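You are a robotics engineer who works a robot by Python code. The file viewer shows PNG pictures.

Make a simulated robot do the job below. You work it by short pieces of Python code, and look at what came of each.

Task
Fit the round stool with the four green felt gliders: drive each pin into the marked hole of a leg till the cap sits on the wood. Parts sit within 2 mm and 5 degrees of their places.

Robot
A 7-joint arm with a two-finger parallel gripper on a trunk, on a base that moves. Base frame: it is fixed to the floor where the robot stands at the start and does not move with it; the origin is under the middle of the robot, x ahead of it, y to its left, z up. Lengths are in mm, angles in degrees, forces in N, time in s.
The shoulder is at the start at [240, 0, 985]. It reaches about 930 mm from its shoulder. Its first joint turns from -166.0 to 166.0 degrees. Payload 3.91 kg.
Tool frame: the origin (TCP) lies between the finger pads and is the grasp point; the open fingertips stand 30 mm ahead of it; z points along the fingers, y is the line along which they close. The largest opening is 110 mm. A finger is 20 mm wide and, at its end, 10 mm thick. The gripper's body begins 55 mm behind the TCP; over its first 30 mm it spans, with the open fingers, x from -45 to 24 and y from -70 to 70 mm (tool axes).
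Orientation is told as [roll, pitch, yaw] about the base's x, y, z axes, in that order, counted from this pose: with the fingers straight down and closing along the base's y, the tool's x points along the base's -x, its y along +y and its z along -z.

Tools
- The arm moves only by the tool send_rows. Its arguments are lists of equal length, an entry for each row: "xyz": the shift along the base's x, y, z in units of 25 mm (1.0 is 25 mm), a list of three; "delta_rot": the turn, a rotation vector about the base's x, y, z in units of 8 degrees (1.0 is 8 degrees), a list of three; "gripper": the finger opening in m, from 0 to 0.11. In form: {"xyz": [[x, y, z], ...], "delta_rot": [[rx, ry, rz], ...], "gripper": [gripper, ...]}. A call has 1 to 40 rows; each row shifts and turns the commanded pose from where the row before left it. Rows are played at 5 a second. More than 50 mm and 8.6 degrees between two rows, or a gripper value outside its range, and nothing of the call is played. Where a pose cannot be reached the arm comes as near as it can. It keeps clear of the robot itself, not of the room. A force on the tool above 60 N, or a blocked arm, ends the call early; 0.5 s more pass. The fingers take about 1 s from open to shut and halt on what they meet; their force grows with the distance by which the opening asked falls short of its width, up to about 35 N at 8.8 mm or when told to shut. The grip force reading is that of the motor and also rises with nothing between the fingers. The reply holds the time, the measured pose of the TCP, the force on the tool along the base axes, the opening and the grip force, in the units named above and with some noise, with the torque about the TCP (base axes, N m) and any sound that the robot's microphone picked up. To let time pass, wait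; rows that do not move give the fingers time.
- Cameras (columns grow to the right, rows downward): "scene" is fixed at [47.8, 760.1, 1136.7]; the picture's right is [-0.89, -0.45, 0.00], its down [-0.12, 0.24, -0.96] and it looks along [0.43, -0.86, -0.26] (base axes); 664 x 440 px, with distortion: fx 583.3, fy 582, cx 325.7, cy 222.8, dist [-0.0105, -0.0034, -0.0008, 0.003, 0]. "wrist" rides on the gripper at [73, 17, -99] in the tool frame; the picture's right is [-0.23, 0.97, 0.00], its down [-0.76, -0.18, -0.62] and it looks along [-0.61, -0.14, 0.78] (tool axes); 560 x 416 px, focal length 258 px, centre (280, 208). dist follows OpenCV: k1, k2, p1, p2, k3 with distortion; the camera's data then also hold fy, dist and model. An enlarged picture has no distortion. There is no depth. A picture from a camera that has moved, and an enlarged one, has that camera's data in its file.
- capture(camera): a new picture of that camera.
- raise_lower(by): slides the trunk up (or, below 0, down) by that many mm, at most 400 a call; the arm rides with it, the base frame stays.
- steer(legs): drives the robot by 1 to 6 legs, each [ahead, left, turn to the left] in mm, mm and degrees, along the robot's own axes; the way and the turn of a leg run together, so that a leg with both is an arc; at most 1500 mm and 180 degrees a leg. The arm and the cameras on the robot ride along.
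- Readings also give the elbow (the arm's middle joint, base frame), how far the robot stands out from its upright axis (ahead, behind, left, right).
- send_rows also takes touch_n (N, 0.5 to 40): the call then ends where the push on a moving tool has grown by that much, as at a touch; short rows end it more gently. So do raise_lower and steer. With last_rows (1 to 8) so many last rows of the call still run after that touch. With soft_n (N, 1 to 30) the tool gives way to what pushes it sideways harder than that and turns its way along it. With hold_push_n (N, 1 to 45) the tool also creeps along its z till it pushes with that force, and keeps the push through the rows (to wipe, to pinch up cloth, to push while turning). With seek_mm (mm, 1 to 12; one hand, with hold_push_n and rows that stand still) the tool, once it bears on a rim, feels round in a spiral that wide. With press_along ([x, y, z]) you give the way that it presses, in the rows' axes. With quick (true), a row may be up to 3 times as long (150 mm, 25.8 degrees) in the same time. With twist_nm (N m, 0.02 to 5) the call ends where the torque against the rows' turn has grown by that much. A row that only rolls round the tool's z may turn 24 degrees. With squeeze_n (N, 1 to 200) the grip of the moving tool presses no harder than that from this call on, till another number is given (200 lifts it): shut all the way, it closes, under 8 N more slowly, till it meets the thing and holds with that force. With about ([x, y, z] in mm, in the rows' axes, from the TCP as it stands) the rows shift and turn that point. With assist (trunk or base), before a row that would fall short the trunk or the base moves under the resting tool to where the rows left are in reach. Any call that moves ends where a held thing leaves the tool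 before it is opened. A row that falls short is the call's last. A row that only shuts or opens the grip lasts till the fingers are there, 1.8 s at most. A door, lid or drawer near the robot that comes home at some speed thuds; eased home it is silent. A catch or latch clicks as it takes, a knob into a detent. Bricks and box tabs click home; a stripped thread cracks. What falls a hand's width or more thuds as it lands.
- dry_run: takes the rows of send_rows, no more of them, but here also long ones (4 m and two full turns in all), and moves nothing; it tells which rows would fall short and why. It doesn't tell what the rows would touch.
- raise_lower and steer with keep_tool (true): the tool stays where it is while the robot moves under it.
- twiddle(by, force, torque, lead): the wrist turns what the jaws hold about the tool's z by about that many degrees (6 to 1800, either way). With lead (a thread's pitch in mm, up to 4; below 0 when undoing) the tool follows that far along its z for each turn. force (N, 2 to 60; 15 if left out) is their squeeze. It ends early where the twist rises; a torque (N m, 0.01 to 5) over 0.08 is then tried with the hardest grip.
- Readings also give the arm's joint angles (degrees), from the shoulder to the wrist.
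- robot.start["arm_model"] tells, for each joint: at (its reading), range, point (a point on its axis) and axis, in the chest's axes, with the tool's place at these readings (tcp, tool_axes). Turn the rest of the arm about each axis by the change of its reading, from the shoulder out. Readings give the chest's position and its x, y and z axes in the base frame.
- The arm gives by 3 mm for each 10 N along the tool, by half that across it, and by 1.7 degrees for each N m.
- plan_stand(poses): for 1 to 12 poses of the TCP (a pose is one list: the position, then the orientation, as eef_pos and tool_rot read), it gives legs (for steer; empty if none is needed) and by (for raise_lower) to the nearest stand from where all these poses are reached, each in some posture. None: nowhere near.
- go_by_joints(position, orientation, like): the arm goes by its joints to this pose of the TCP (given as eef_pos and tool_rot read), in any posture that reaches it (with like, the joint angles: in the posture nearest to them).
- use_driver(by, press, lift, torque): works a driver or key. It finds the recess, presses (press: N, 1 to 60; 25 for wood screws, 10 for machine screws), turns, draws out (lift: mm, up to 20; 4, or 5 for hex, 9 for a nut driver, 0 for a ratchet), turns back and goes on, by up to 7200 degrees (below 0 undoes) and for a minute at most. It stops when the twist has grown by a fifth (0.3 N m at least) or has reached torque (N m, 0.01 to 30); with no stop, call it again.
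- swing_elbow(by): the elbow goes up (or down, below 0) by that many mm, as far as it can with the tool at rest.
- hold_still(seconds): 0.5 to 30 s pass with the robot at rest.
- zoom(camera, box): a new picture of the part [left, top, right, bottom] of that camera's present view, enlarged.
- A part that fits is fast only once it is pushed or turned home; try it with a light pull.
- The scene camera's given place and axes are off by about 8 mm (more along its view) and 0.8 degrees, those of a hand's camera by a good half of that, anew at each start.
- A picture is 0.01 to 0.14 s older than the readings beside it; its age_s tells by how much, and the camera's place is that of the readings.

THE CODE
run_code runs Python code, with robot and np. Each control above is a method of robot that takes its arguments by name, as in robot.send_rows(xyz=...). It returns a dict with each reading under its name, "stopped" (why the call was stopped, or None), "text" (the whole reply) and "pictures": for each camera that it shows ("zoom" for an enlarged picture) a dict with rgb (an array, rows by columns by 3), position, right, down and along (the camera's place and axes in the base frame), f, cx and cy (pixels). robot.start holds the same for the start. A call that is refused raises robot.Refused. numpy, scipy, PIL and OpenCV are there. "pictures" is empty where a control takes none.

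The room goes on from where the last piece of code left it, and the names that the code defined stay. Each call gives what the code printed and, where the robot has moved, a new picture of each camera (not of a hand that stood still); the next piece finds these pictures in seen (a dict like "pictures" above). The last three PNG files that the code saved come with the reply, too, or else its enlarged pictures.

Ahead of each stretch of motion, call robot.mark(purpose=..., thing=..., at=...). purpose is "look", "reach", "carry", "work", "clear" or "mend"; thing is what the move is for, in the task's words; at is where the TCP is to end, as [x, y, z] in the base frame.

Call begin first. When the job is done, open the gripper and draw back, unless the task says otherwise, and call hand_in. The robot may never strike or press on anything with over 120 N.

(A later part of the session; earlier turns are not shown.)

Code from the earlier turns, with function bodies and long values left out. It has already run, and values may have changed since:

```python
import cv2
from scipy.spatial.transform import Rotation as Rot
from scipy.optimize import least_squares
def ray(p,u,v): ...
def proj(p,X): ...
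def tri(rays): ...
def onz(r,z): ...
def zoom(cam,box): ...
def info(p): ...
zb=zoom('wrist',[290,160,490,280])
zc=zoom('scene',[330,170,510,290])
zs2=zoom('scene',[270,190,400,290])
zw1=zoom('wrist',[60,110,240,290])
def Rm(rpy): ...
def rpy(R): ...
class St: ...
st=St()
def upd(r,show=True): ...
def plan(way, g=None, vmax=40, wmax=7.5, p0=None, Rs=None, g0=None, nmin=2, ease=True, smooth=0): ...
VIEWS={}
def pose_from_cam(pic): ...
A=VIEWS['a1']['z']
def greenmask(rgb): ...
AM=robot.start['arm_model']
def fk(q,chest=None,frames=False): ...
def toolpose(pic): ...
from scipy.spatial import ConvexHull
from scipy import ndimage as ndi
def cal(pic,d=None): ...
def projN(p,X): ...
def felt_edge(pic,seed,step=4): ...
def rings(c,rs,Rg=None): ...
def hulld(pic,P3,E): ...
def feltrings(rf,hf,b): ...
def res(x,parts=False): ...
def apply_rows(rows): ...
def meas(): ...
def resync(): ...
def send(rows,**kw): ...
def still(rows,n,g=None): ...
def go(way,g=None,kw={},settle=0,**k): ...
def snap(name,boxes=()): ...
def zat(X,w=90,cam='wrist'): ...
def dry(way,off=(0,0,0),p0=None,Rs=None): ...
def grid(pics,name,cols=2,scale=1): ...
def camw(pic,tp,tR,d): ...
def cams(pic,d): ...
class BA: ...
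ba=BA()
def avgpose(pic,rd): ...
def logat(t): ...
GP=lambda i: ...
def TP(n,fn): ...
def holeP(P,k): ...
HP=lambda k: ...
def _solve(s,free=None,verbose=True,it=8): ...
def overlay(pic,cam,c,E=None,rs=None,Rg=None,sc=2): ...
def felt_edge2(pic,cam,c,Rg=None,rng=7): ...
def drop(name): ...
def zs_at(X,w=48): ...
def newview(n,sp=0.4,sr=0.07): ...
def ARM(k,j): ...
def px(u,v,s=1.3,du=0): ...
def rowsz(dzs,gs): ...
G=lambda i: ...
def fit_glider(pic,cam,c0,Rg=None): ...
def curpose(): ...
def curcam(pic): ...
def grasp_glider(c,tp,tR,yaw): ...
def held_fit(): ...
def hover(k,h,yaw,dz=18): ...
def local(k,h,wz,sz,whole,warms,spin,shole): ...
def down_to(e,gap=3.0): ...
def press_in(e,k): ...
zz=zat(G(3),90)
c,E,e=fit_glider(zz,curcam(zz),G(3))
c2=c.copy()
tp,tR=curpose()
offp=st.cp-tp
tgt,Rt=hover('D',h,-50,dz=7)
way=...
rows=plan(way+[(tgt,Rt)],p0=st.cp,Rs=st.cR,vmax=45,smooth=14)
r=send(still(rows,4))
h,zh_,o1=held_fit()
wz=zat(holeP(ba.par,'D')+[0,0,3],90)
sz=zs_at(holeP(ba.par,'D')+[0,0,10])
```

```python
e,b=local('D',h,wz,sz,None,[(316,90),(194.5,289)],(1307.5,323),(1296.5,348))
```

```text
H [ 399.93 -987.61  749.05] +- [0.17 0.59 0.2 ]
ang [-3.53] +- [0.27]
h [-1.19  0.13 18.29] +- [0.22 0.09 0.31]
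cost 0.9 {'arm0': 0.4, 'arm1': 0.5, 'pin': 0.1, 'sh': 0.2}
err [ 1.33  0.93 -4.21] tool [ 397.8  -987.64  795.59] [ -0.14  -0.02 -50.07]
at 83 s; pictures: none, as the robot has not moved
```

```python
r=press_in(e,'D'); h2,_,_=held_fit()
```

```text
t 86.2 p [400.1, -986.8, 782.1] rot [0.0, 0.1, -50.1] F [-1.3, 3.4, 3.6] T [0.11, 0.04, 0.0] open 24.4 gf 35.0 stop stopped in row 15: the force on the tool changed by as much as was asked; the commanded pose now lies on the row's line, as far along as the tool got 
  q [18.9, 97.9, 95.3, 105.5, 83.6, 82.9, 106.7] elbow [566.0, -669.8, 1030.7]
  cam-pose [ 400.18 -986.2   780.82] [  0.13   0.19 -50.18] cmd [ 400.18 -986.2   780.82] [  0.13   0.19 -50.18]
held [-1.23  0.12 18.22] 120 0.39
at 86 s; pictures: scene, wrist, o.png
```

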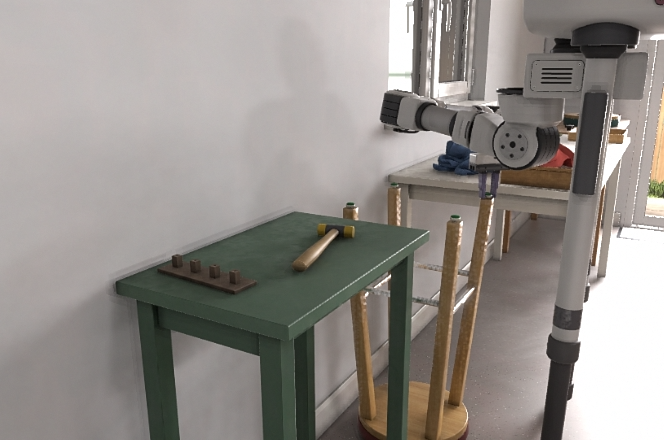

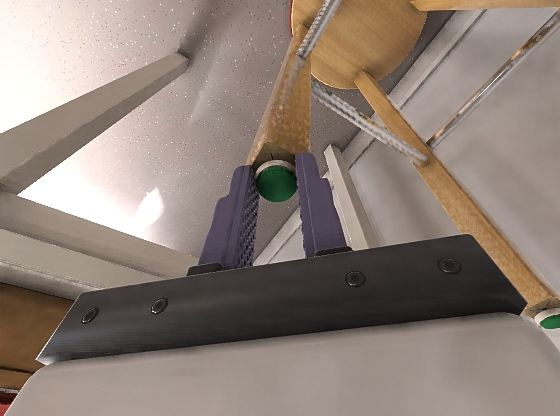

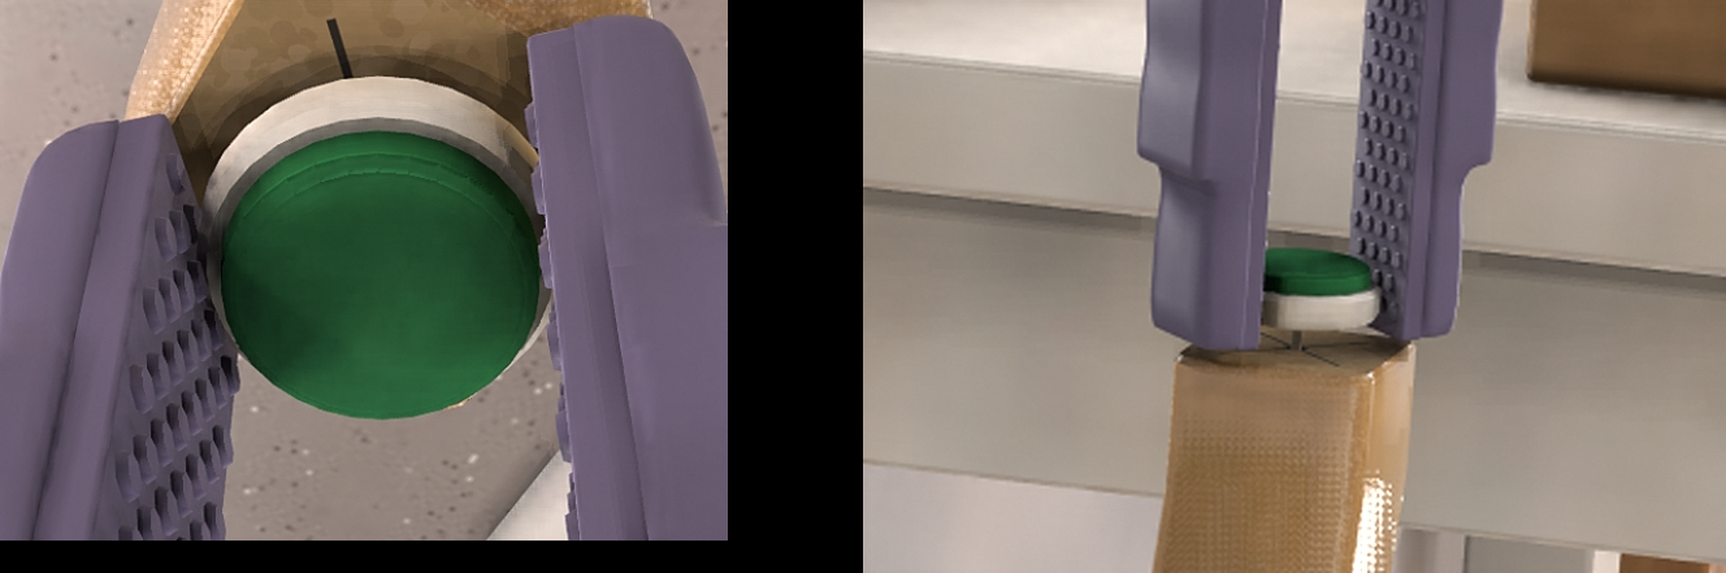

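```python
sH=zoom('scene',[308,213,366,251]); sH2=zoom('scene',[280,222,358,274])
grid([sH,sH2],'h.png',2,1.3); grid([A[2],zb],'h2.png',2,1.5)
sW=zoom('scene',[375,130,640,305])
grid([sW],'h3.png',1,1.5)
```

```text
at 86 s; pictures: h.png, h2.png, h3.png
```

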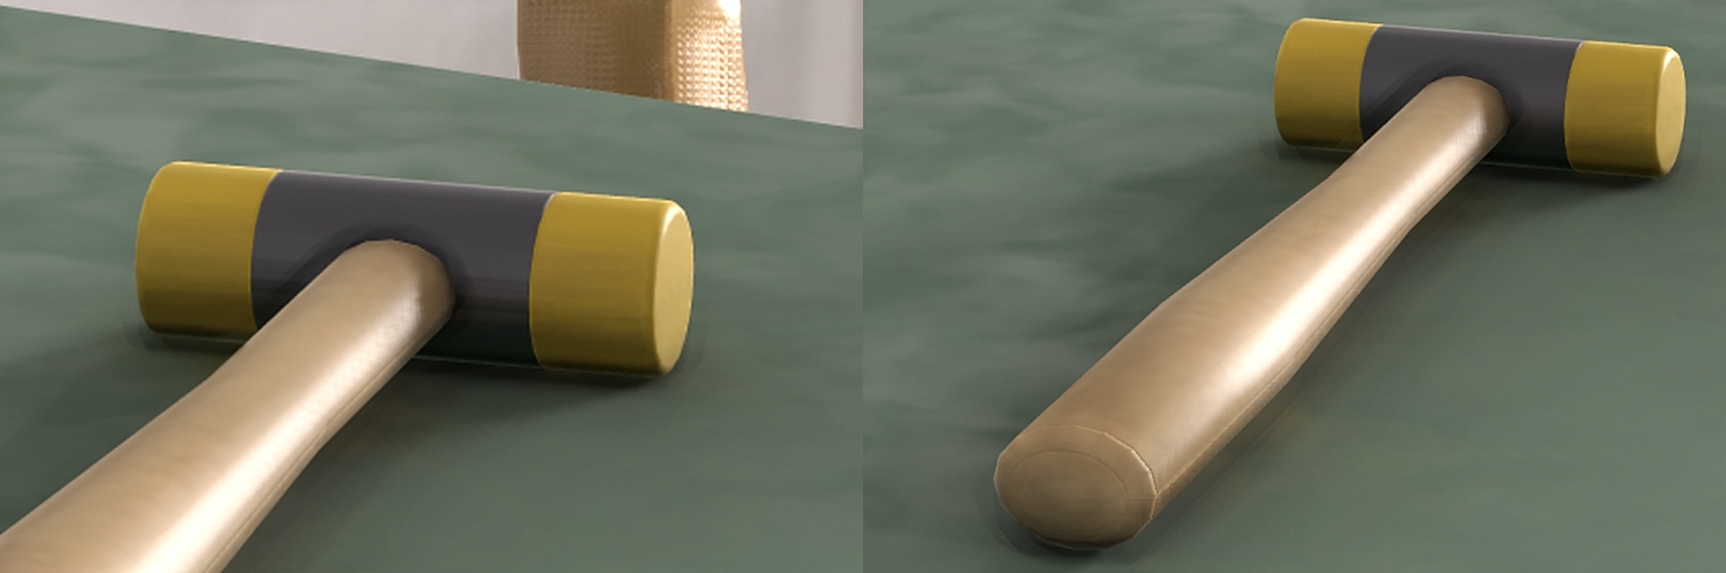

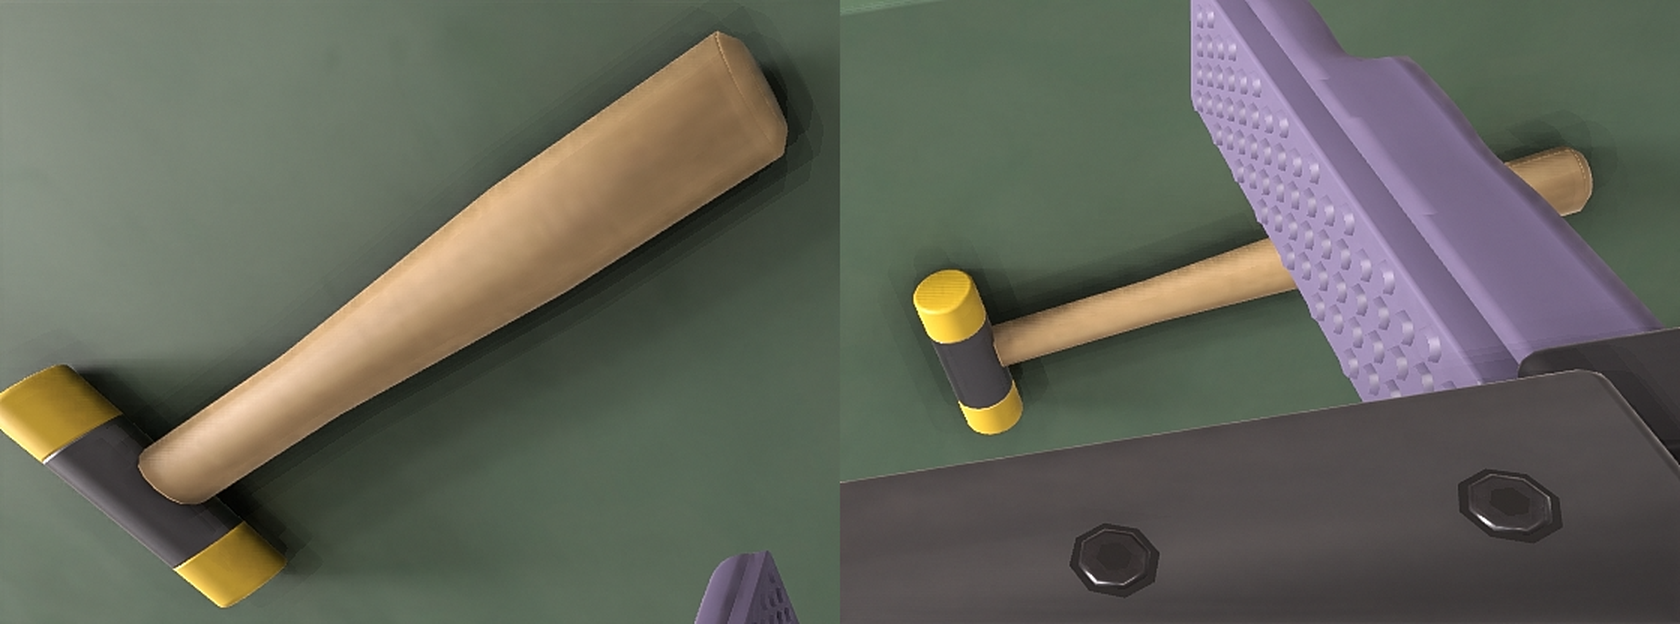

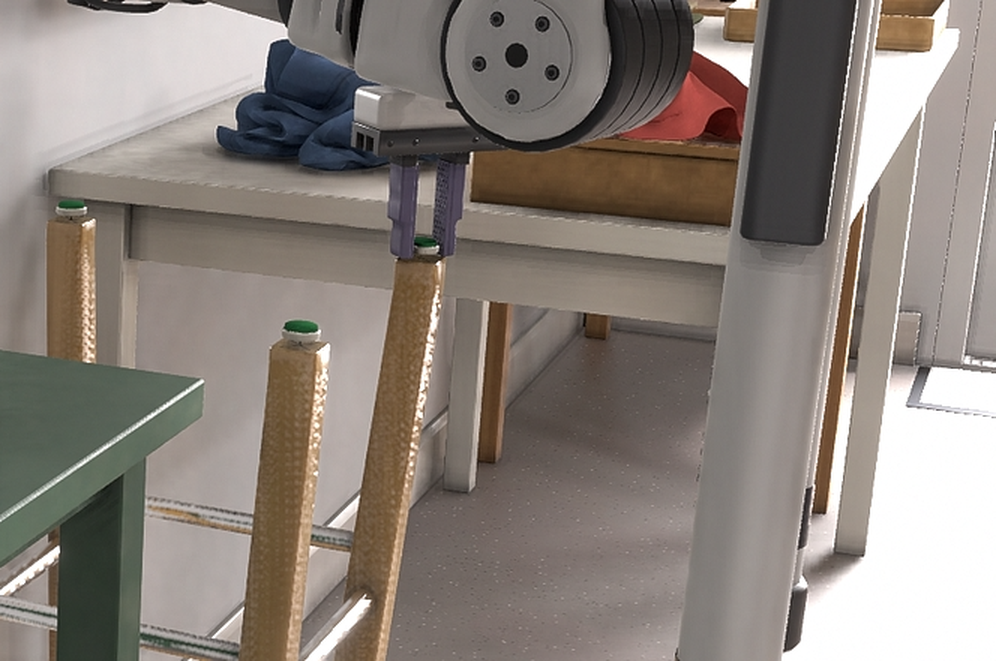

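```python
P=ba.par
cS=lambda p:cams(p,P['ds']); cA=ba.cam(P,'a1',A[2]); cZ=ba.cam(P,'start',zb)
face=tri([ray(cS(sH),676/1.3,290/1.3),ray(cZ,(942-840)/1.5,292/1.5)]); print('near face',face)
end=tri([ray(cS(sH2),(1068-863.2)/1.3,494/1.3),ray(cA,765/1.5,85/1.5)]); print('tail',end)
zc_=face[0][2]
# head outline points on the plane through the axis
for nm,uv in dict(a=(122,414),b=(45,461),c=(243,522),d=(174,569),e=(286,565),f=(225,608),g=(66,364)).items(): print(nm,onz(ray(cA,uv[0]/1.5,uv[1]/1.5),zc_))
for nm,(u1,u2) in dict(neck0=((150,450),(205,502)),neck1=((282,357),(338,416)),thick=((492,187),(562,292)),end=((717,32),(784,153))).items():
    a_,b_=[onz(ray(cA,u[0]/1.5,u[1]/1.5),zc_-1) for u in (u1,u2)]; print(nm,a_,b_,(a_+b_)/2)
print('head dia', np.hypot(556-541,193-368)/1.3/sH['f']*((face[0]-cS(sH)['position'])@cS(sH)['along']))
print('table corner',tri([ray(cS(zc),365,224),ray(ba.cam(P,'start',zw1),440,102)]))
print('table far corner',tri([ray(cS(zs2),156,94),ray(ba.cam(P,'s1',VIEWS['s1']['z'][1]),318,201)]))
cw=curcam(st.pic)
print('white table foot',onz(ray(cw,190,54),0),onz(ray(cw,189,69),0),onz(ray(cw,330,143),0))
for z in (740,760,780): print(z,'white top',onz(ray(cS(sW),50/1.5,168/1.5),z),onz(ray(cS(sW),725/1.5,237/1.5),z),onz(ray(cw,0,212),z),onz(ray(cw,190,275),z))
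```

```text
near face (array([ 578.95, -415.17,  772.55]), [0.61, 0.61])
tail (array([ 577.83, -160.81,  771.42]), [0.02, 0.02])
a [ 594.26 -392.74  772.55]
b [ 598.79 -430.76  772.55]
c [ 636.77 -386.17  772.55]
d [ 644.25 -424.63  772.55]
e [ 655.26 -385.    772.55]
f [ 663.27 -420.57  772.55]
g [ 576.8  -395.43  772.55]
neck0 [ 606.54 -395.56  771.55] [ 626.91 -393.58  771.55] [ 616.73 -394.57  771.55]
neck1 [ 595.49 -331.45  771.55] [ 616.03 -328.48  771.55] [ 605.76 -329.96  771.55]
thick [ 576.02 -241.9   771.55] [ 605.45 -238.95  771.55] [ 590.74 -240.42  771.55]
end [ 564.16 -167.56  771.55] [ 593.14 -162.35  771.55] [ 578.65 -164.96  771.55]
head dia 26.535106921596874
table corner (array([ 438.41, -541.71,  758.39]), [3.3, 3.3])
table far corner (array([ 818.7 , -571.63,  758.6 ]), [0.21, 0.21])
white table foot [  183.71 -1138.75    -0.  ] [  191.28 -1179.45     0.  ] [  711.29 -1186.33     0.  ]
740 white top [  818.72 -1270.42   740.  ] [  195.11 -1217.25   740.  ] [  241.14 -1109.19   740.  ] [  380.55 -1119.95   740.  ]
760 white top [  781.15 -1170.04   760.  ] [  188.71 -1119.53   760.  ] [  258.62 -1082.06   760.  ] [  378.5  -1091.32   760.  ]
780 white top [  743.58 -1069.67   780.  ] [  182.31 -1021.82   780.  ] [  276.09 -1054.94   780.  ] [  376.46 -1062.69   780.  ]
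at 86 s; pictures: none, as the robot has not moved
```

```python
AX=np.array(AM['axis']);AX/=np.linalg.norm(AX,axis=1)[:,None];PT=np.array(AM['point']);AT=np.array(AM['at']);RG=np.array(AM['range']);TA=np.array(AM['tool_axes']).T;TC=np.array(AM['tcp'])
def rod(a,t):
    K=np.array([[0,-a[2],a[1]],[a[2],0,-a[0]],[-a[1],a[0],0]]); return np.eye(3)+np.sin(t)*K+(1-np.cos(t))*K@K
def fk2(q,c):
    R=np.eye(3);t=np.array(c,float);ps=[];ax=[]
    for i in range(7):
        ps.append(R@PT[i]+t);ax.append(R@AX[i]);Rr=rod(AX[i],np.radians(q[i]-AT[i]));t=t+R@(PT[i]-Rr@PT[i]);R=R@Rr
    return R@TC+t,R@TA,np.array(ps),np.array(ax)
def ikstep(q,c,p,R,it=4):
    q=np.array(q,float)
    for _ in range(it):
        t,Rt,ps,ax=fk2(q,c); J=np.vstack([np.cross(ax,t-ps).T/300,ax.T]); e=np.r_[(p-t)/300,Rot.from_matrix(R@Rt.T).as_rotvec()]
        q=q+np.degrees(J.T@np.linalg.solve(J@J.T+1e-4*np.eye(6),e))
    return q
def simway(q,c,way,verbose=False):
    p,R,_,_=fk2(q,c); out=[]
    for pn,Rn in way:
        pn=np.array(pn,float); Rn=R if Rn is None else Rn; rv=Rot.from_matrix(Rn@R.T).as_rotvec(); n=int(max(np.linalg.norm(pn-p)/25,np.degrees(np.linalg.norm(rv))/5,1))+1; qs=[]
        for k in range(1,n+1):
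            q=ikstep(q,c,p+(pn-p)*k/n,Rot.from_rotvec(rv*k/n).as_matrix()@R,2); qs.append(q)
        p,R=pn,Rn; out.append(np.array(qs))
    return out
o=simway(AT,[140,0,984.3],[((650,-140,940),Rm([0,0,-5])),((780,-76,868),Rm([0,0,-3.3])),((791,-70,818),None),((610,-385,925),Rm([0,0,-25]))])
for qs in o: print(qs[-1])
for t in (3.0,5.4,7.7,12.0): print(logat(t)['joint angles'])
print(st.last['joint angles'],st.last['chest position'])
```

```text
[-33.84  88.76  64.24 111.8   81.08 114.31 105.39]
[-35.62  84.84  71.78  91.61  94.91 108.29 128.92]
[-36.34  81.26  75.45  90.55  98.89 104.47 131.33]
[  1.89  91.73  70.21  91.36  87.67 109.74 111.04]
[-40.0, 104.7, 75.0, 112.0, 70.5, 97.8, 109.5]
[-37.9, 98.1, 85.1, 90.9, 81.9, 94.9, 129.4]
[-38.1, 94.5, 88.8, 90.4, 85.5, 91.3, 130.7]
[-1.1, 105.0, 83.0, 91.3, 74.8, 96.5, 112.7]
[18.9, 97.9, 95.3, 105.5, 83.6, 82.9, 106.7] [139.8, -522.2, 982.8]
at 86 s; pictures: none, as the robot has not moved
```

```python
HC=np.array([619.0,-408.7,773.0]); HU=np.array([577.8,-160.8,0])-[619,-408.7,0]; HU/=np.linalg.norm(HU); DG=72.
YAWG=np.degrees(np.arctan2(HU[1],HU[0])); print('grasp yaw',YAWG)
Rg=Rm([0,0,YAWG]); Pg=HC+HU*DG; Pg[2]=759.5+1.5+30
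def strikeR(phi,opt=2):
    d=np.array([np.cos(np.radians(phi)),np.sin(np.radians(phi)),0]); y=np.array([0,0,1. if opt==2 else -1.]); return np.stack([np.cross(y,d),y,d],1)
def strikeP(k,phi,opt=2,up=0):
    R=strikeR(phi,opt); return holeP(ba.par,k)+[0,0,8+41+up]-R@np.array([DG,0,18.]),R
def ikall(c,p,R,n=60,seed=0):
    rs=np.random.RandomState(seed); out=[]
    for i in range(n):
        q=np.array([rs.uniform(-60,90),rs.uniform(50,120),rs.uniform(20,130),rs.uniform(40,130),rs.uniform(-160,160),rs.uniform(-100,100),rs.uniform(-170,170)])
        q=ikstep(q,c,p,R,25); q=(q+180)%360-180; t,Rt,ps,_=fk2(q,c)
        if np.linalg.norm(t-p)<1 and (q>RG[:,0]).all() and (q<RG[:,1]).all() and q[2]>0: out.append(np.r_[q,ps[3]])
    return np.array(sorted(out,key=lambda r:r[-1]))
np.set_printoptions(precision=1,suppress=True,linewidth=160)
c=[140,-300,984]
for k,phi in (('A',-45),('B',-49),('B',8),('C',-80),('D',-80)):
    p,R=strikeP(k,phi); s_=ikall(c,p,R); print(k,phi,p,p-205*R[:,2]); print(s_[np.linspace(len(s_)//3,len(s_)-1,5).astype(int)] if len(s_) else None)
s_=ikall(c,Pg,Rg); print(s_[-4:])
```

```text
grasp yaw 99.43608444611564
A -45 [ 354.8 -726.7  798.2] [ 209.8 -581.7  798.2]
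[[  -0.9   36.5  116.2  135.3   55.   -90.8   22.8  442.  -328.3  685.3]
 [   8.2  -43.    64.6  135.3 -123.4   19.  -105.3    3.2 -298.   710.6]
 [   7.4   48.2  115.3  135.3 -131.2  101.1 -165.2  492.  -365.   732.8]
 [   2.   -52.7   64.4  135.3   32.3  -11.2  104.3  -38.2 -322.1  753.9]
 [  -5.3  -65.3   62.4  135.3  144.    11.8   -0.4  -75.9 -360.8  818.6]]
B -49 [ 651.5 -740.5  798.2] [ 517.  -585.8  798.2]
[[ -71.7  -16.9  109.2  116.4  162.4   36.4  -59.5  235.4 -420.2  642.9]
 [ -23.8   38.5   91.2  116.4   23.1  -39.7   31.8  458.8 -242.   701.9]
 [ -21.7   54.6   99.8  116.4   28.6  -46.9   10.5  522.4 -225.1  770.7]
 [ -10.2   87.1  117.9  116.4   28.2  -63.8  -26.2  598.6 -267.5  949.6]
 [   1.2  103.5  131.4  116.4   23.   -72.5  -45.5  594.8 -333.6 1045.6]]
B 8 [ 709.8 -780.6  798.2] [ 506.8 -809.2  798.2]
[[  27.    47.    61.1   78.  -129.7   95.9 -168.2  471.1 -452.3  751.1]
 [ -81.7  -47.9  117.2   77.9  -59.    45.  -164.2  230.7 -579.6  754.7]
 [  21.    64.5   87.2   77.9   24.7 -106.9   -2.8  531.3 -449.7  830.4]
 [  24.5   84.5  111.8   78.    -7.6 -110.   -24.   551.4 -477.8  936.2]
 [  40.9  104.8  146.4   78.   -46.7  -97.9  -47.9  495.9 -547.5 1047.8]]
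C -80 [  625.3 -1000.9   798.2] [ 589.7 -799.   798.2]
[[  20.8   59.5   74.3   67.8   14.8   -4.1   19.2  522.3 -443.8  809.4]
 [  19.7   64.1   81.8   67.8 -130.     6.8  156.9  535.  -442.9  831. ]
 [  19.7   74.9   98.    67.8   63.4  -16.2  -53.2  554.1 -449.7  885.2]
 [  25.5   90.5  122.4   67.8   57.4  -30.9  -73.9  552.2 -481.9  968.3]
 [  36.   101.3  146.1   67.8   47.1  -42.8  -89.2  518.7 -526.7 1025.6]]
D -80 [ 326.  -982.5  798.2] [ 290.4 -780.6  798.2]
[[  30.8   43.3   77.9   99.8 -152.4   41.3 -156.3  439.2 -458.7  727.1]
 [  29.    54.9   88.9   99.8   28.5  -46.8    8.9  480.8 -473.7  777.5]
 [  31.3   73.5  103.9   99.8   26.1  -55.5  -12.5  515.1 -507.3  873.6]
 [  35.2   84.8  113.3   99.8   22.8  -60.5  -25.4  513.4 -532.3  937.8]
 [  49.8  105.9  136.7   99.8   12.6  -68.4  -52.4  449.5 -585.4 1057.9]]
[[ -56.9   71.6   78.8  129.8   97.6  110.1   10.8  456.8  -31.1  876.8]
 [ -58.3   80.1   83.2  129.8   93.4  101.5   10.   456.7  -16.3  926.1]
 [ -59.1   96.6   91.1  129.8   85.6   85.    10.1  454.   -11.3 1024.9]
 [ -57.   116.2  101.   129.8 -104.6  -65.6 -166.6  446.8  -45.6 1136.8]]
at 86 s; pictures: none, as the robot has not moved
```

```python
c=[140,-255,984]
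def swivel_sol(c,p,R,ez,q0):
    q=np.array(q0,float)
    for _ in range(40):
        t,Rt,ps,ax=fk2(q,c); J=np.vstack([np.cross(ax,t-ps).T/300,ax.T]); Je=np.r_[np.cross(ax[:3],ps[3]-ps[:3])[:,2],np.zeros(4)]/300
        J=np.vstack([J,Je]); e=np.r_[(p-t)/300,Rot.from_matrix(R@Rt.T).as_rotvec(),(ez-ps[3][2])/300]
        dq=J.T@np.linalg.solve(J@J.T+1e-4*np.eye(7),e); q=q+np.degrees(dq)*min(1,0.3/np.abs(dq).max())
    return q,fk2(q,c)[2]
for k,phi in (('B',-38),('C',-72),('D',-82),('A',-50)):
    for up in (0,100):
        p,R=strikeP(k,phi,up=up); q,ps=swivel_sol(c,p,R,990+up*.4,[10,90,120,100,25,-60,-30]); print(k,up,q,'elbow',ps[3],'wrist',ps[5],'tail',p+R@[DG-251,0,18])
```

```text
B 0 [  8.   93.9 121.9 106.2  12.6 -78.7 -32.4] elbow [ 592.8 -334.7  990. ] wrist [ 497.6 -626.2  798.2] tail [ 563.1 -904.6  798.2]
B 100 [  2.5  99.2 109.7 112.2   4.3 -76.  -22.3] elbow [ 595.4 -303.9 1030. ] wrist [ 497.6 -626.2  898.2] tail [ 563.1 -904.6  898.2]
C 0 [ 43.4  95.4 142.6  54.2  33.4 -36.8 -77.9] elbow [ 487.5 -518.7  990. ] wrist [ 561.9 -816.2  798.2] tail [  460.6 -1083.6   798.2]
C 100 [ 34.7 100.5 124.4  62.3  27.9 -28.5 -58.6] elbow [ 517.6 -482.3 1030. ] wrist [ 561.9 -816.2  898.2] tail [  460.6 -1083.6   898.2]
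D 0 [ 44.3  94.  122.7  90.5  19.6 -57.5 -39.7] elbow [ 477.  -528.1  990. ] wrist [ 297.7 -776.9  798.2] tail [  151.5 -1022.7   798.2]
D 100 [ 39.   99.4 111.5  96.5   9.9 -53.7 -28. ] elbow [ 497.  -505.3 1030. ] wrist [ 297.7 -776.9  898.2] tail [  151.5 -1022.7   898.2]
A 0 [  35.6   94.3  126.9  131.3    5.9 -117.1  -34.1] elbow [ 516.9 -487.6  990. ] wrist [ 219.9 -563.9  798.2] tail [ 226.1 -849.8  798.2]
A 100 [  28.4   99.3  110.6  138.5   -0.7 -115.1  -22.8] elbow [ 538.4 -454.2 1030. ] wrist [ 219.9 -563.9  898.2] tail [ 226.1 -849.8  898.2]
at 86 s; pictures: none, as the robot has not moved
```

```python
np.set_printoptions(precision=2)
robot.mark(purpose='clear',thing='green felt glider',at=(st.cp+[0,0,50]).tolist())
r=send(rowsz([0],[0.045])); tp,tR=curpose(); st.cp=tp.copy(); st.cR=tR.copy()
robot.mark(purpose='reach',thing='mallet',at=Pg.tolist())
way=[(st.cp+[0,0,55],None),((450,-935,872),Rm([0,0,-35])),((610,-700,878),Rm([0,0,20])),(Pg+[5,-50,80],Rm([0,0,YAWG-12])),(Pg+[0,0,48],Rg)]
print(dry(way))
rows=plan(way,g=0.045,p0=st.cp,Rs=st.cR,vmax=42,smooth=18); print(len(rows['xyz']))
r=send(still(rows,2))
zH=zoom('wrist',[140,0,420,208]); sz=zs_at(Pg-[0,0,5],90); grid([zH,sz],'o.png',2,1.3)
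```

```text
t 87.5 p [400.2, -986.7, 782.3] rot [0.0, 0.2, -50.1] F [-0.3, 0.1, -0.2] T [0.0, -0.02, 0.05] open 45.6 gf 0.1 stop None 
  q [18.9, 97.9, 95.3, 105.6, 83.6, 82.9, 106.7] elbow [566.9, -667.4, 1027.1]
  cam-pose [ 400.26 -986.16  780.89] [  0.13   0.21 -50.18] cmd [ 400.18 -986.2   780.82] [  0.13   0.19 -50.18]
every row is in reach
24
t 92.9 p [605.8, -338.1, 838.9] rot [-0.2, -0.5, 99.5] F [-0.4, 0.1, -0.8] T [-0.01, -0.04, -0.01] open 45.6 gf 0.1 stop None 
  q [-88.2, 103.9, 87.6, 121.7, 77.4, 84.9, 47.5] elbow [286.7, -175.1, 1073.9]
  cam-pose [ 605.52 -339.13  839.05] [-0.15 -0.39 99.53] cmd [ 607.2  -337.67  839.  ] [ 0.    0.   99.44]
at 93 s; pictures: scene, wrist, o.png
```

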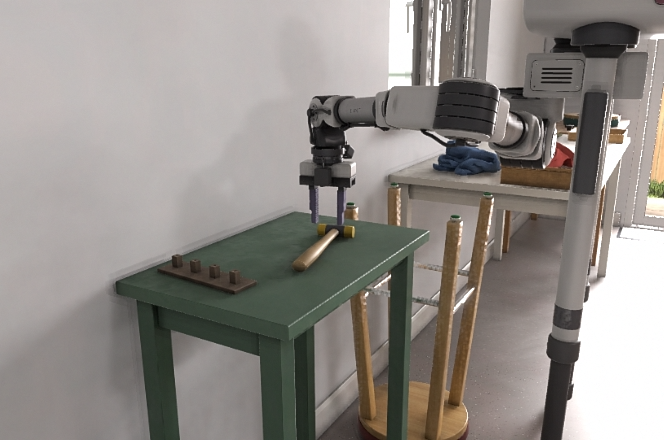

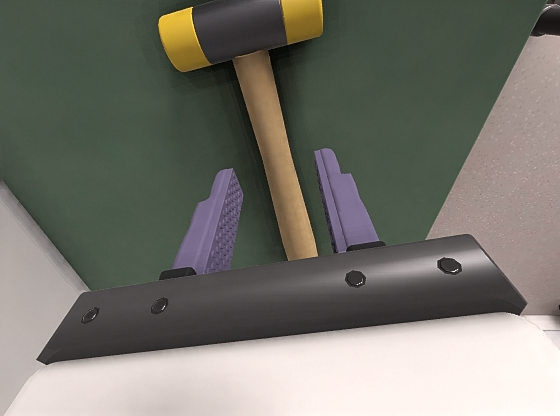

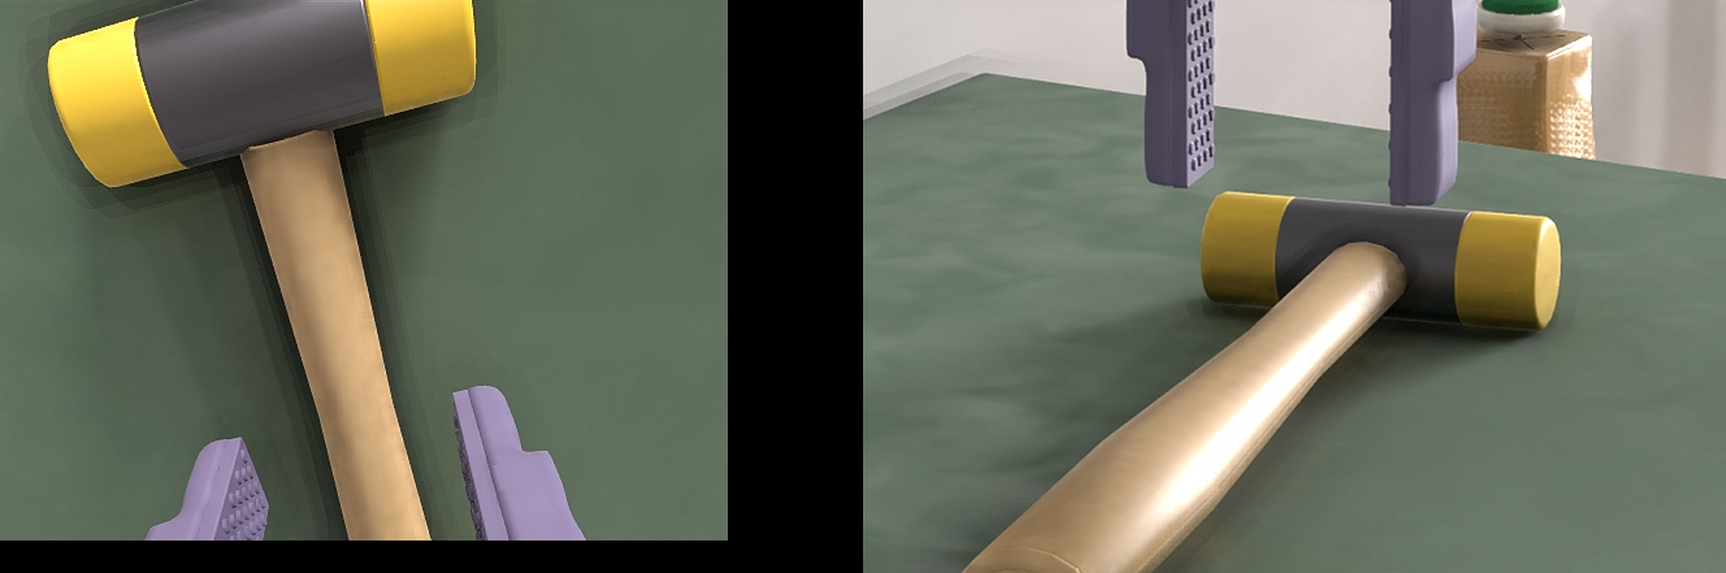

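```python
def yellow_edges(pic,step=3,minarea=300):
    a=cv2.GaussianBlur(pic['rgb'].astype(np.float32),(0,0),0.7); ch=((a[...,0]+a[...,1])/2-a[...,2])/((a[...,0]+a[...,1])/2+a[...,2]+6)
    m=(ch>0.36)&(a[...,0]>a[...,1]*0.98)&(a[...,0]<a[...,1]*1.45); m=ndi.binary_fill_holes(ndi.binary_opening(m,iterations=2))
    cs,_=cv2.findContours(m.astype(np.uint8),cv2.RETR_EXTERNAL,cv2.CHAIN_APPROX_NONE); out=[]
    for c_ in cs:
        if cv2.contourArea(c_)<minarea: continue
        q=c_[::step,0,:].astype(float); cen=q.mean(0); q=q[(q[:,0]>2)&(q[:,1]>2)&(q[:,0]<m.shape[1]-3)&(q[:,1]<m.shape[0]-3)]
        out.append(q+0.5+0.4*(q-cen)/np.linalg.norm(q-cen,axis=1)[:,None])
    return np.vstack(out) if out else np.zeros((0,2))
def axR(a):
    a=a/np.linalg.norm(a); t=np.array([0,0,1.]) if abs(a[2])<0.7 else np.array([1.,0,0]); x=np.cross(t,a);x/=np.linalg.norm(x); return np.stack([x,np.cross(a,x),a],1)
def head_res(cam,c,a,dim,E):
    r_,l1,l2,b_=dim; Rr=axR(a); ds=[]
    for sg in (1,-1):
        ds.append(hulld(cam,rings(c,[(r_,sg*l1),(r_,sg*(l2-b_)),(r_-b_,sg*l2)],Rr),E))
        if sg*((cam['position']-c)@Rr[:,2])<l1:
            ring=projN(cam,rings(c,[(r_,sg*l1)],Rr)); hh=ConvexHull(ring,qhull_options='QJ'); ds.append(-(E@hh.equations[:,:2].T+hh.equations[:,2]).max(1))
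    ds=np.array(ds); return ds[np.abs(ds).argmin(0),np.arange(len(E))]
def head_overlay(pic,cam,c,a,dim,E=None):
    im=pic['rgb'].copy(); r_,l1,l2,b_=dim; Rr=axR(a)
    for sg in (1,-1):
        pts=projN(cam,rings(c,[(r_,sg*l1),(r_,sg*(l2-b_)),(r_-b_,sg*l2)],Rr)); hh=ConvexHull(pts)
        cv2.polylines(im,[np.round((pts[hh.vertices]-.5)*16).astype(np.int32)],True,(255,0,255),1,cv2.LINE_AA,4)
    if E is not None:
        for q in E: im[int(q[1]),int(q[0])]=(255,0,0)
    return im
zH=zoom('wrist',[150,0,340,141]); cwH=curcam(zH); E1=yellow_edges(zH); E2=yellow_edges(sH); E2=E2[E2[:,1]>110]; E3=yellow_edges(zb); E3=E3[E3[:,0]<130]
def fH(x):
    a=np.array([np.cos(np.radians(x[3])),np.sin(np.radians(x[3])),x[4]/57.3])
    return np.r_[head_res(cwH,x[:3],a,x[5:9],E1),head_res(cS(sH),x[:3]+[0,0,0],a,x[5:9],E2)*0.5,head_res(cZ,x[:3],a,x[5:9],E3)*0.3]
sol=least_squares(fH,np.r_[HC,9.4,0.1,13.5,21,41,1.5],loss='soft_l1',f_scale=0.7,x_scale=1.0,diff_step=None); x=sol.x; print(x,np.sqrt(np.mean(sol.fun**2)))
aH=np.array([np.cos(np.radians(x[3])),np.sin(np.radians(x[3])),x[4]/57.3]); HD=x[5:9].copy()
grid([head_overlay(zH,cwH,x[:3],aH,HD,E1),head_overlay(sH,cS(sH),x[:3],aH,HD,E2)],'o.png',2,1.3); tp,tR=curpose(); print(tp,rpy(tR),tR.T@(x[:3]-tp))
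```

```text
[ 619.24 -407.38  772.46    9.32    0.65   12.23   22.27   40.61    1.13] 4.920638178951622
[ 605.66 -338.62  838.97] [-0.18 -0.45 99.51] [70.58 -1.83 65.97]
at 93 s; pictures: o.png
```

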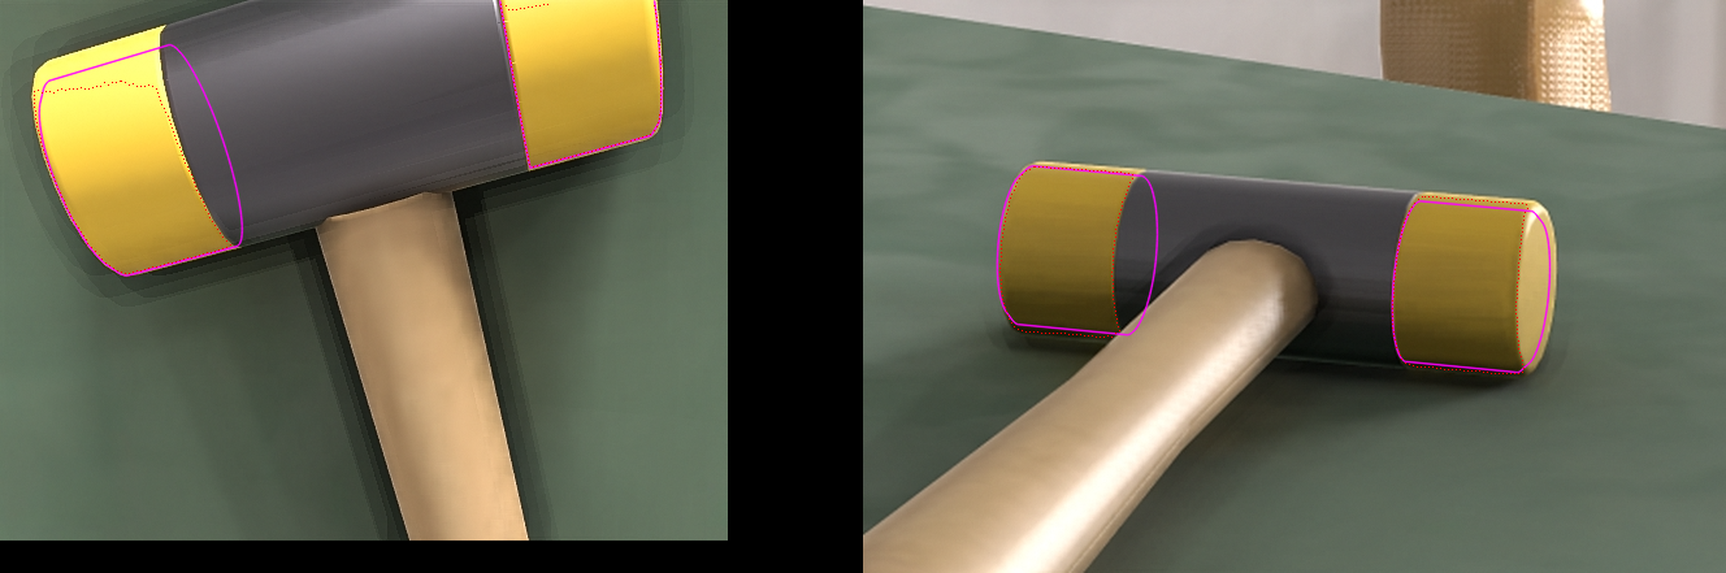

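```python
def yellow_edges(pic,step=3,minarea=300):
    a=cv2.GaussianBlur(pic['rgb'].astype(np.float32),(0,0),0.7); R_,G_,B_=a[...,0],a[...,1],a[...,2]
    m=((R_-B_)/(R_+B_+6)>0.24)&((G_-B_)>0.66*(R_-B_))&(R_>G_*0.99); m=ndi.binary_fill_holes(ndi.binary_opening(ndi.binary_closing(np.pad(m,6,mode='edge'),iterations=2),iterations=2))[6:-6,6:-6]
    cs,_=cv2.findContours(m.astype(np.uint8),cv2.RETR_EXTERNAL,cv2.CHAIN_APPROX_NONE); out=[]
    for c_ in cs:
        if cv2.contourArea(c_)<minarea: continue
        q=c_[::step,0,:].astype(float); cen=q.mean(0); q=q[(q[:,0]>2)&(q[:,1]>2)&(q[:,0]<m.shape[1]-3)&(q[:,1]<m.shape[0]-3)]
        out.append(q+0.5-0.1*(q-cen)/np.linalg.norm(q-cen,axis=1)[:,None])
    return np.vstack(out) if out else np.zeros((0,2))
E1=yellow_edges(zH); E2=yellow_edges(sH); E2=E2[E2[:,1]>110]; E3=yellow_edges(zb); E3=E3[E3[:,0]<130]
sol=least_squares(fH,np.r_[HC,9.4,0.1,13.5,21,41,1.5],loss='soft_l1',f_scale=0.7); x=sol.x; print(x,np.sqrt(np.mean(sol.fun**2)),np.median(np.abs(sol.fun)))
aH=np.array([np.cos(np.radians(x[3])),np.sin(np.radians(x[3])),x[4]/57.3]); HD=x[5:9].copy(); HC0=x[:3].copy()
grid([head_overlay(zH,cwH,x[:3],aH,HD,E1),head_overlay(sH,cS(sH),x[:3],aH,HD,E2)],'o.png',2,1.3); print(tR.T@(x[:3]-tp))
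```

```text
[ 619.24 -408.26  772.01    9.32    0.28   13.53   21.88   40.74    1.24] 1.1513508370294843 0.42406562305765405
[71.45 -1.68 66.41]
at 93 s; pictures: o.png
```

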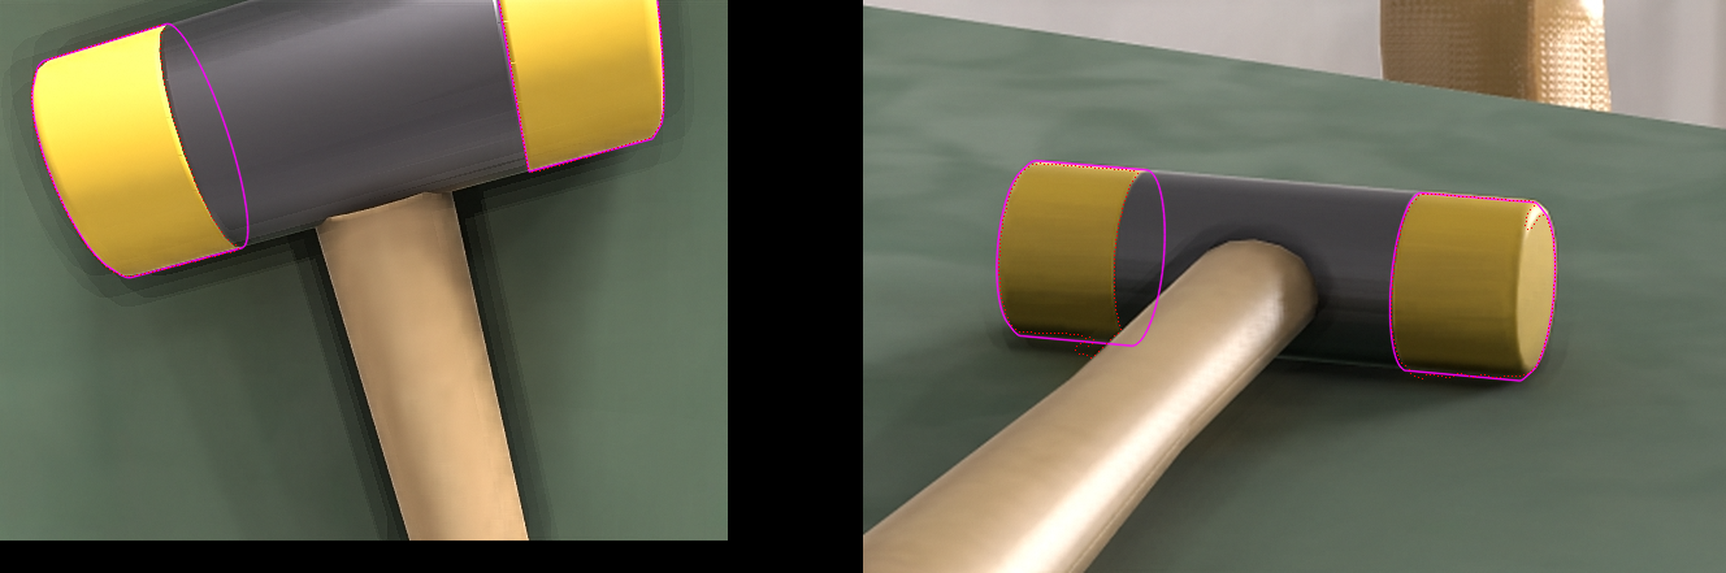

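```python
Rg=Rm([0,0,99.35]); Pg=HC0-Rg@np.array([72,0,17.6]); d=Pg-tp; dR=Rg@tR.T; d[:2]*=0.8; print(d)
rows=plan([(st.cp+d+[0,0,20],dR@st.cR),(st.cp+d+[0,0,5],None)],p0=st.cp,Rs=st.cR,vmax=16,smooth=10)
rows['xyz']+= [[0,0,-3/25],[0,0,-2/25]]; rows['delta_rot']+=[[0,0,0]]*2; rows['gripper']+=[0.045]*2
r=send(still(rows,2))
def head_fit(c0=None,a0=None):
    z=zoom('wrist',[100,0,380,208]); cam=camw(z,np.zeros(3),np.eye(3),ba.par['dw']); E=yellow_edges(z,2)
    c0=np.array([72,0,17.6]) if c0 is None else c0; a0=np.array([0,1.,0]) if a0 is None else a0
    E=E[np.abs(head_res(cam,c0,a0,HD,E))<30]
    f=lambda x:head_res(cam,x[:3],np.array([x[3]/57.3,1,x[4]/57.3]),HD,E)
    s_=least_squares(f,np.r_[c0,a0[0]*57.3+.01,a0[2]*57.3+.01]+1e-3,loss='soft_l1',f_scale=0.5); x=s_.x; a=np.array([x[3]/57.3,1,x[4]/57.3]); a/=np.linalg.norm(a)
    print('head in tool',x,'med',np.median(np.abs(s_.fun)).round(2),len(E)); return x[:3],a,head_overlay(z,cam,x[:3],a,HD,E)
hc,ha,o1=head_fit(); grid([o1,zs_at(Pg-[0,0,25],70)],'o.png',2,1.3)
```

```text
[  1.51   1.12 -49.36]
t 94.8 p [606.5, -338.6, 789.9] rot [0.0, 0.2, 99.5] F [0.4, -0.6, 2.4] T [0.03, -0.03, -0.02] open 45.6 gf 0.2 stop None 
  q [-87.3, 100.3, 93.8, 122.0, 83.0, 81.2, 47.0] elbow [288.0, -168.9, 1044.3]
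  cam-pose [ 607.57 -339.43  788.91] [ 0.04  0.22 99.45] cmd [ 608.7  -336.56  789.64] [ 0.17  0.45 99.27]
head in tool [71.46 -0.27 17.41 -0.07  0.32] med 0.39 389
at 95 s; pictures: scene, wrist, o.png
```

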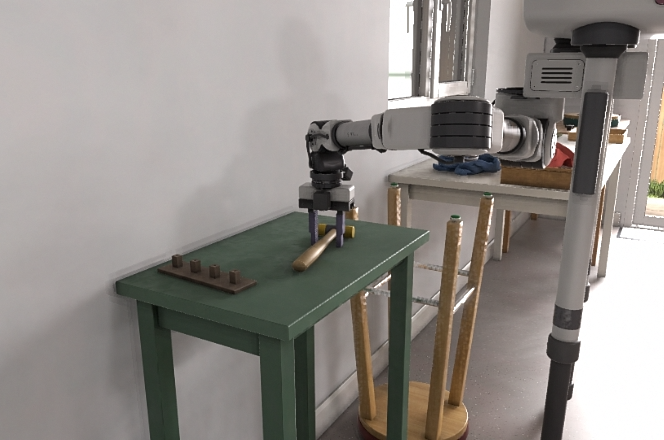

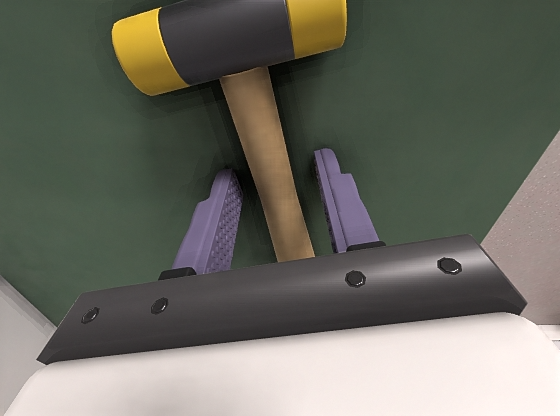

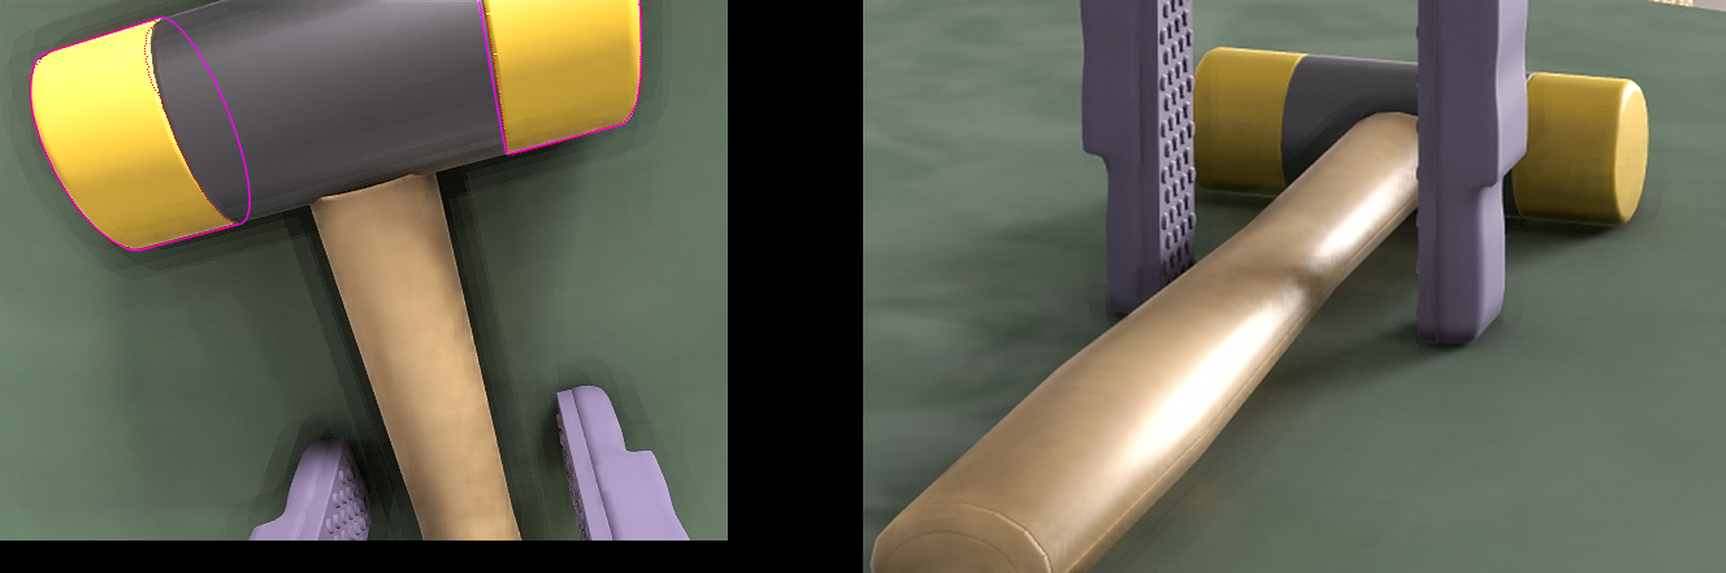

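```python
r=send(rowsz([1.3,0],[0.045,0.0])); hc,ha,o1=head_fit(); PUT=dict(cp=st.cp.copy(),cR=st.cR.copy(),p=curpose())
robot.mark(purpose='carry',thing='mallet',at=strikeP('C',-72,up=30)[0].tolist())
r=go([(st.cp+[0,0,80],None)],vmax=22,settle=2); print(r['text'])
hc,ha,o2=head_fit(); grid([o1,o2],'o.png',2,1.3)
```

```text
t 95.9 p [608.0, -337.8, 792.0] rot [0.0, 0.2, 99.4] F [-0.4, -0.1, -0.1] T [-0.01, -0.06, -0.01] open 24.3 gf 35.1 stop None 
  q [-87.3, 100.4, 93.6, 121.9, 82.9, 81.3, 47.1] elbow [288.0, -168.9, 1044.3]
  cam-pose [ 606.63 -338.1   789.94] [-0.02  0.21 99.4 ] cmd [ 608.7  -336.56  790.94] [ 0.17  0.45 99.27]
head in tool [71.56 -0.09 18.39  0.26  0.39] med 0.32 386
t 97.6 p [606.8, -337.1, 870.0] rot [0.1, 0.1, 99.5] F [-0.5, -0.4, -3.6] T [0.02, 0.01, -0.01] open 24.3 gf 35.9 stop None 
  q [-88.6, 105.7, 84.1, 119.9, 73.4, 87.2, 49.0] elbow [282.6, -176.8, 1086.9]
  cam-pose [ 606.59 -336.91  870.35] [ 0.07  0.03 99.51] cmd [ 608.7  -336.56  870.94] [ 0.17  0.45 99.27]
time: 97.6
eef_pos: [606.8, -337.1, 870.0]
tool_rot: [0.1, 0.1, 99.5]
contact_force: [-0.5, -0.4, -3.6]
mean force: [0.09, -0.04, -2.69]
torque: [0.02, 0.01, -0.01]
opening: 24.3
gripper_force: 35.9
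joint angles: [-88.6, 105.7, 84.1, 119.9, 73.4, 87.2, 49.0]
elbow: [282.6, -176.8, 1086.9]
joints allow a turn about the tool's z of: [120.0, -50.0]
trunk travel left (down, up): [-497.0, 185.0]
robot x, y, heading: [0.5, -516.8, 0.2]
stands out: [667.0, 340.0, 419.0, 340.0]
chest position: [140.1, -522.4, 983.0]
chest axes: [[1.0, 0.0043, -0.0002], [-0.0043, 1.0, -0.0001], [0.0002, 0.0001, 1.0]]
head in tool [68.07 -1.98 21.26  5.21  0.07] med 4.57 87
at 98 s; pictures: scene, wrist, o.png
```

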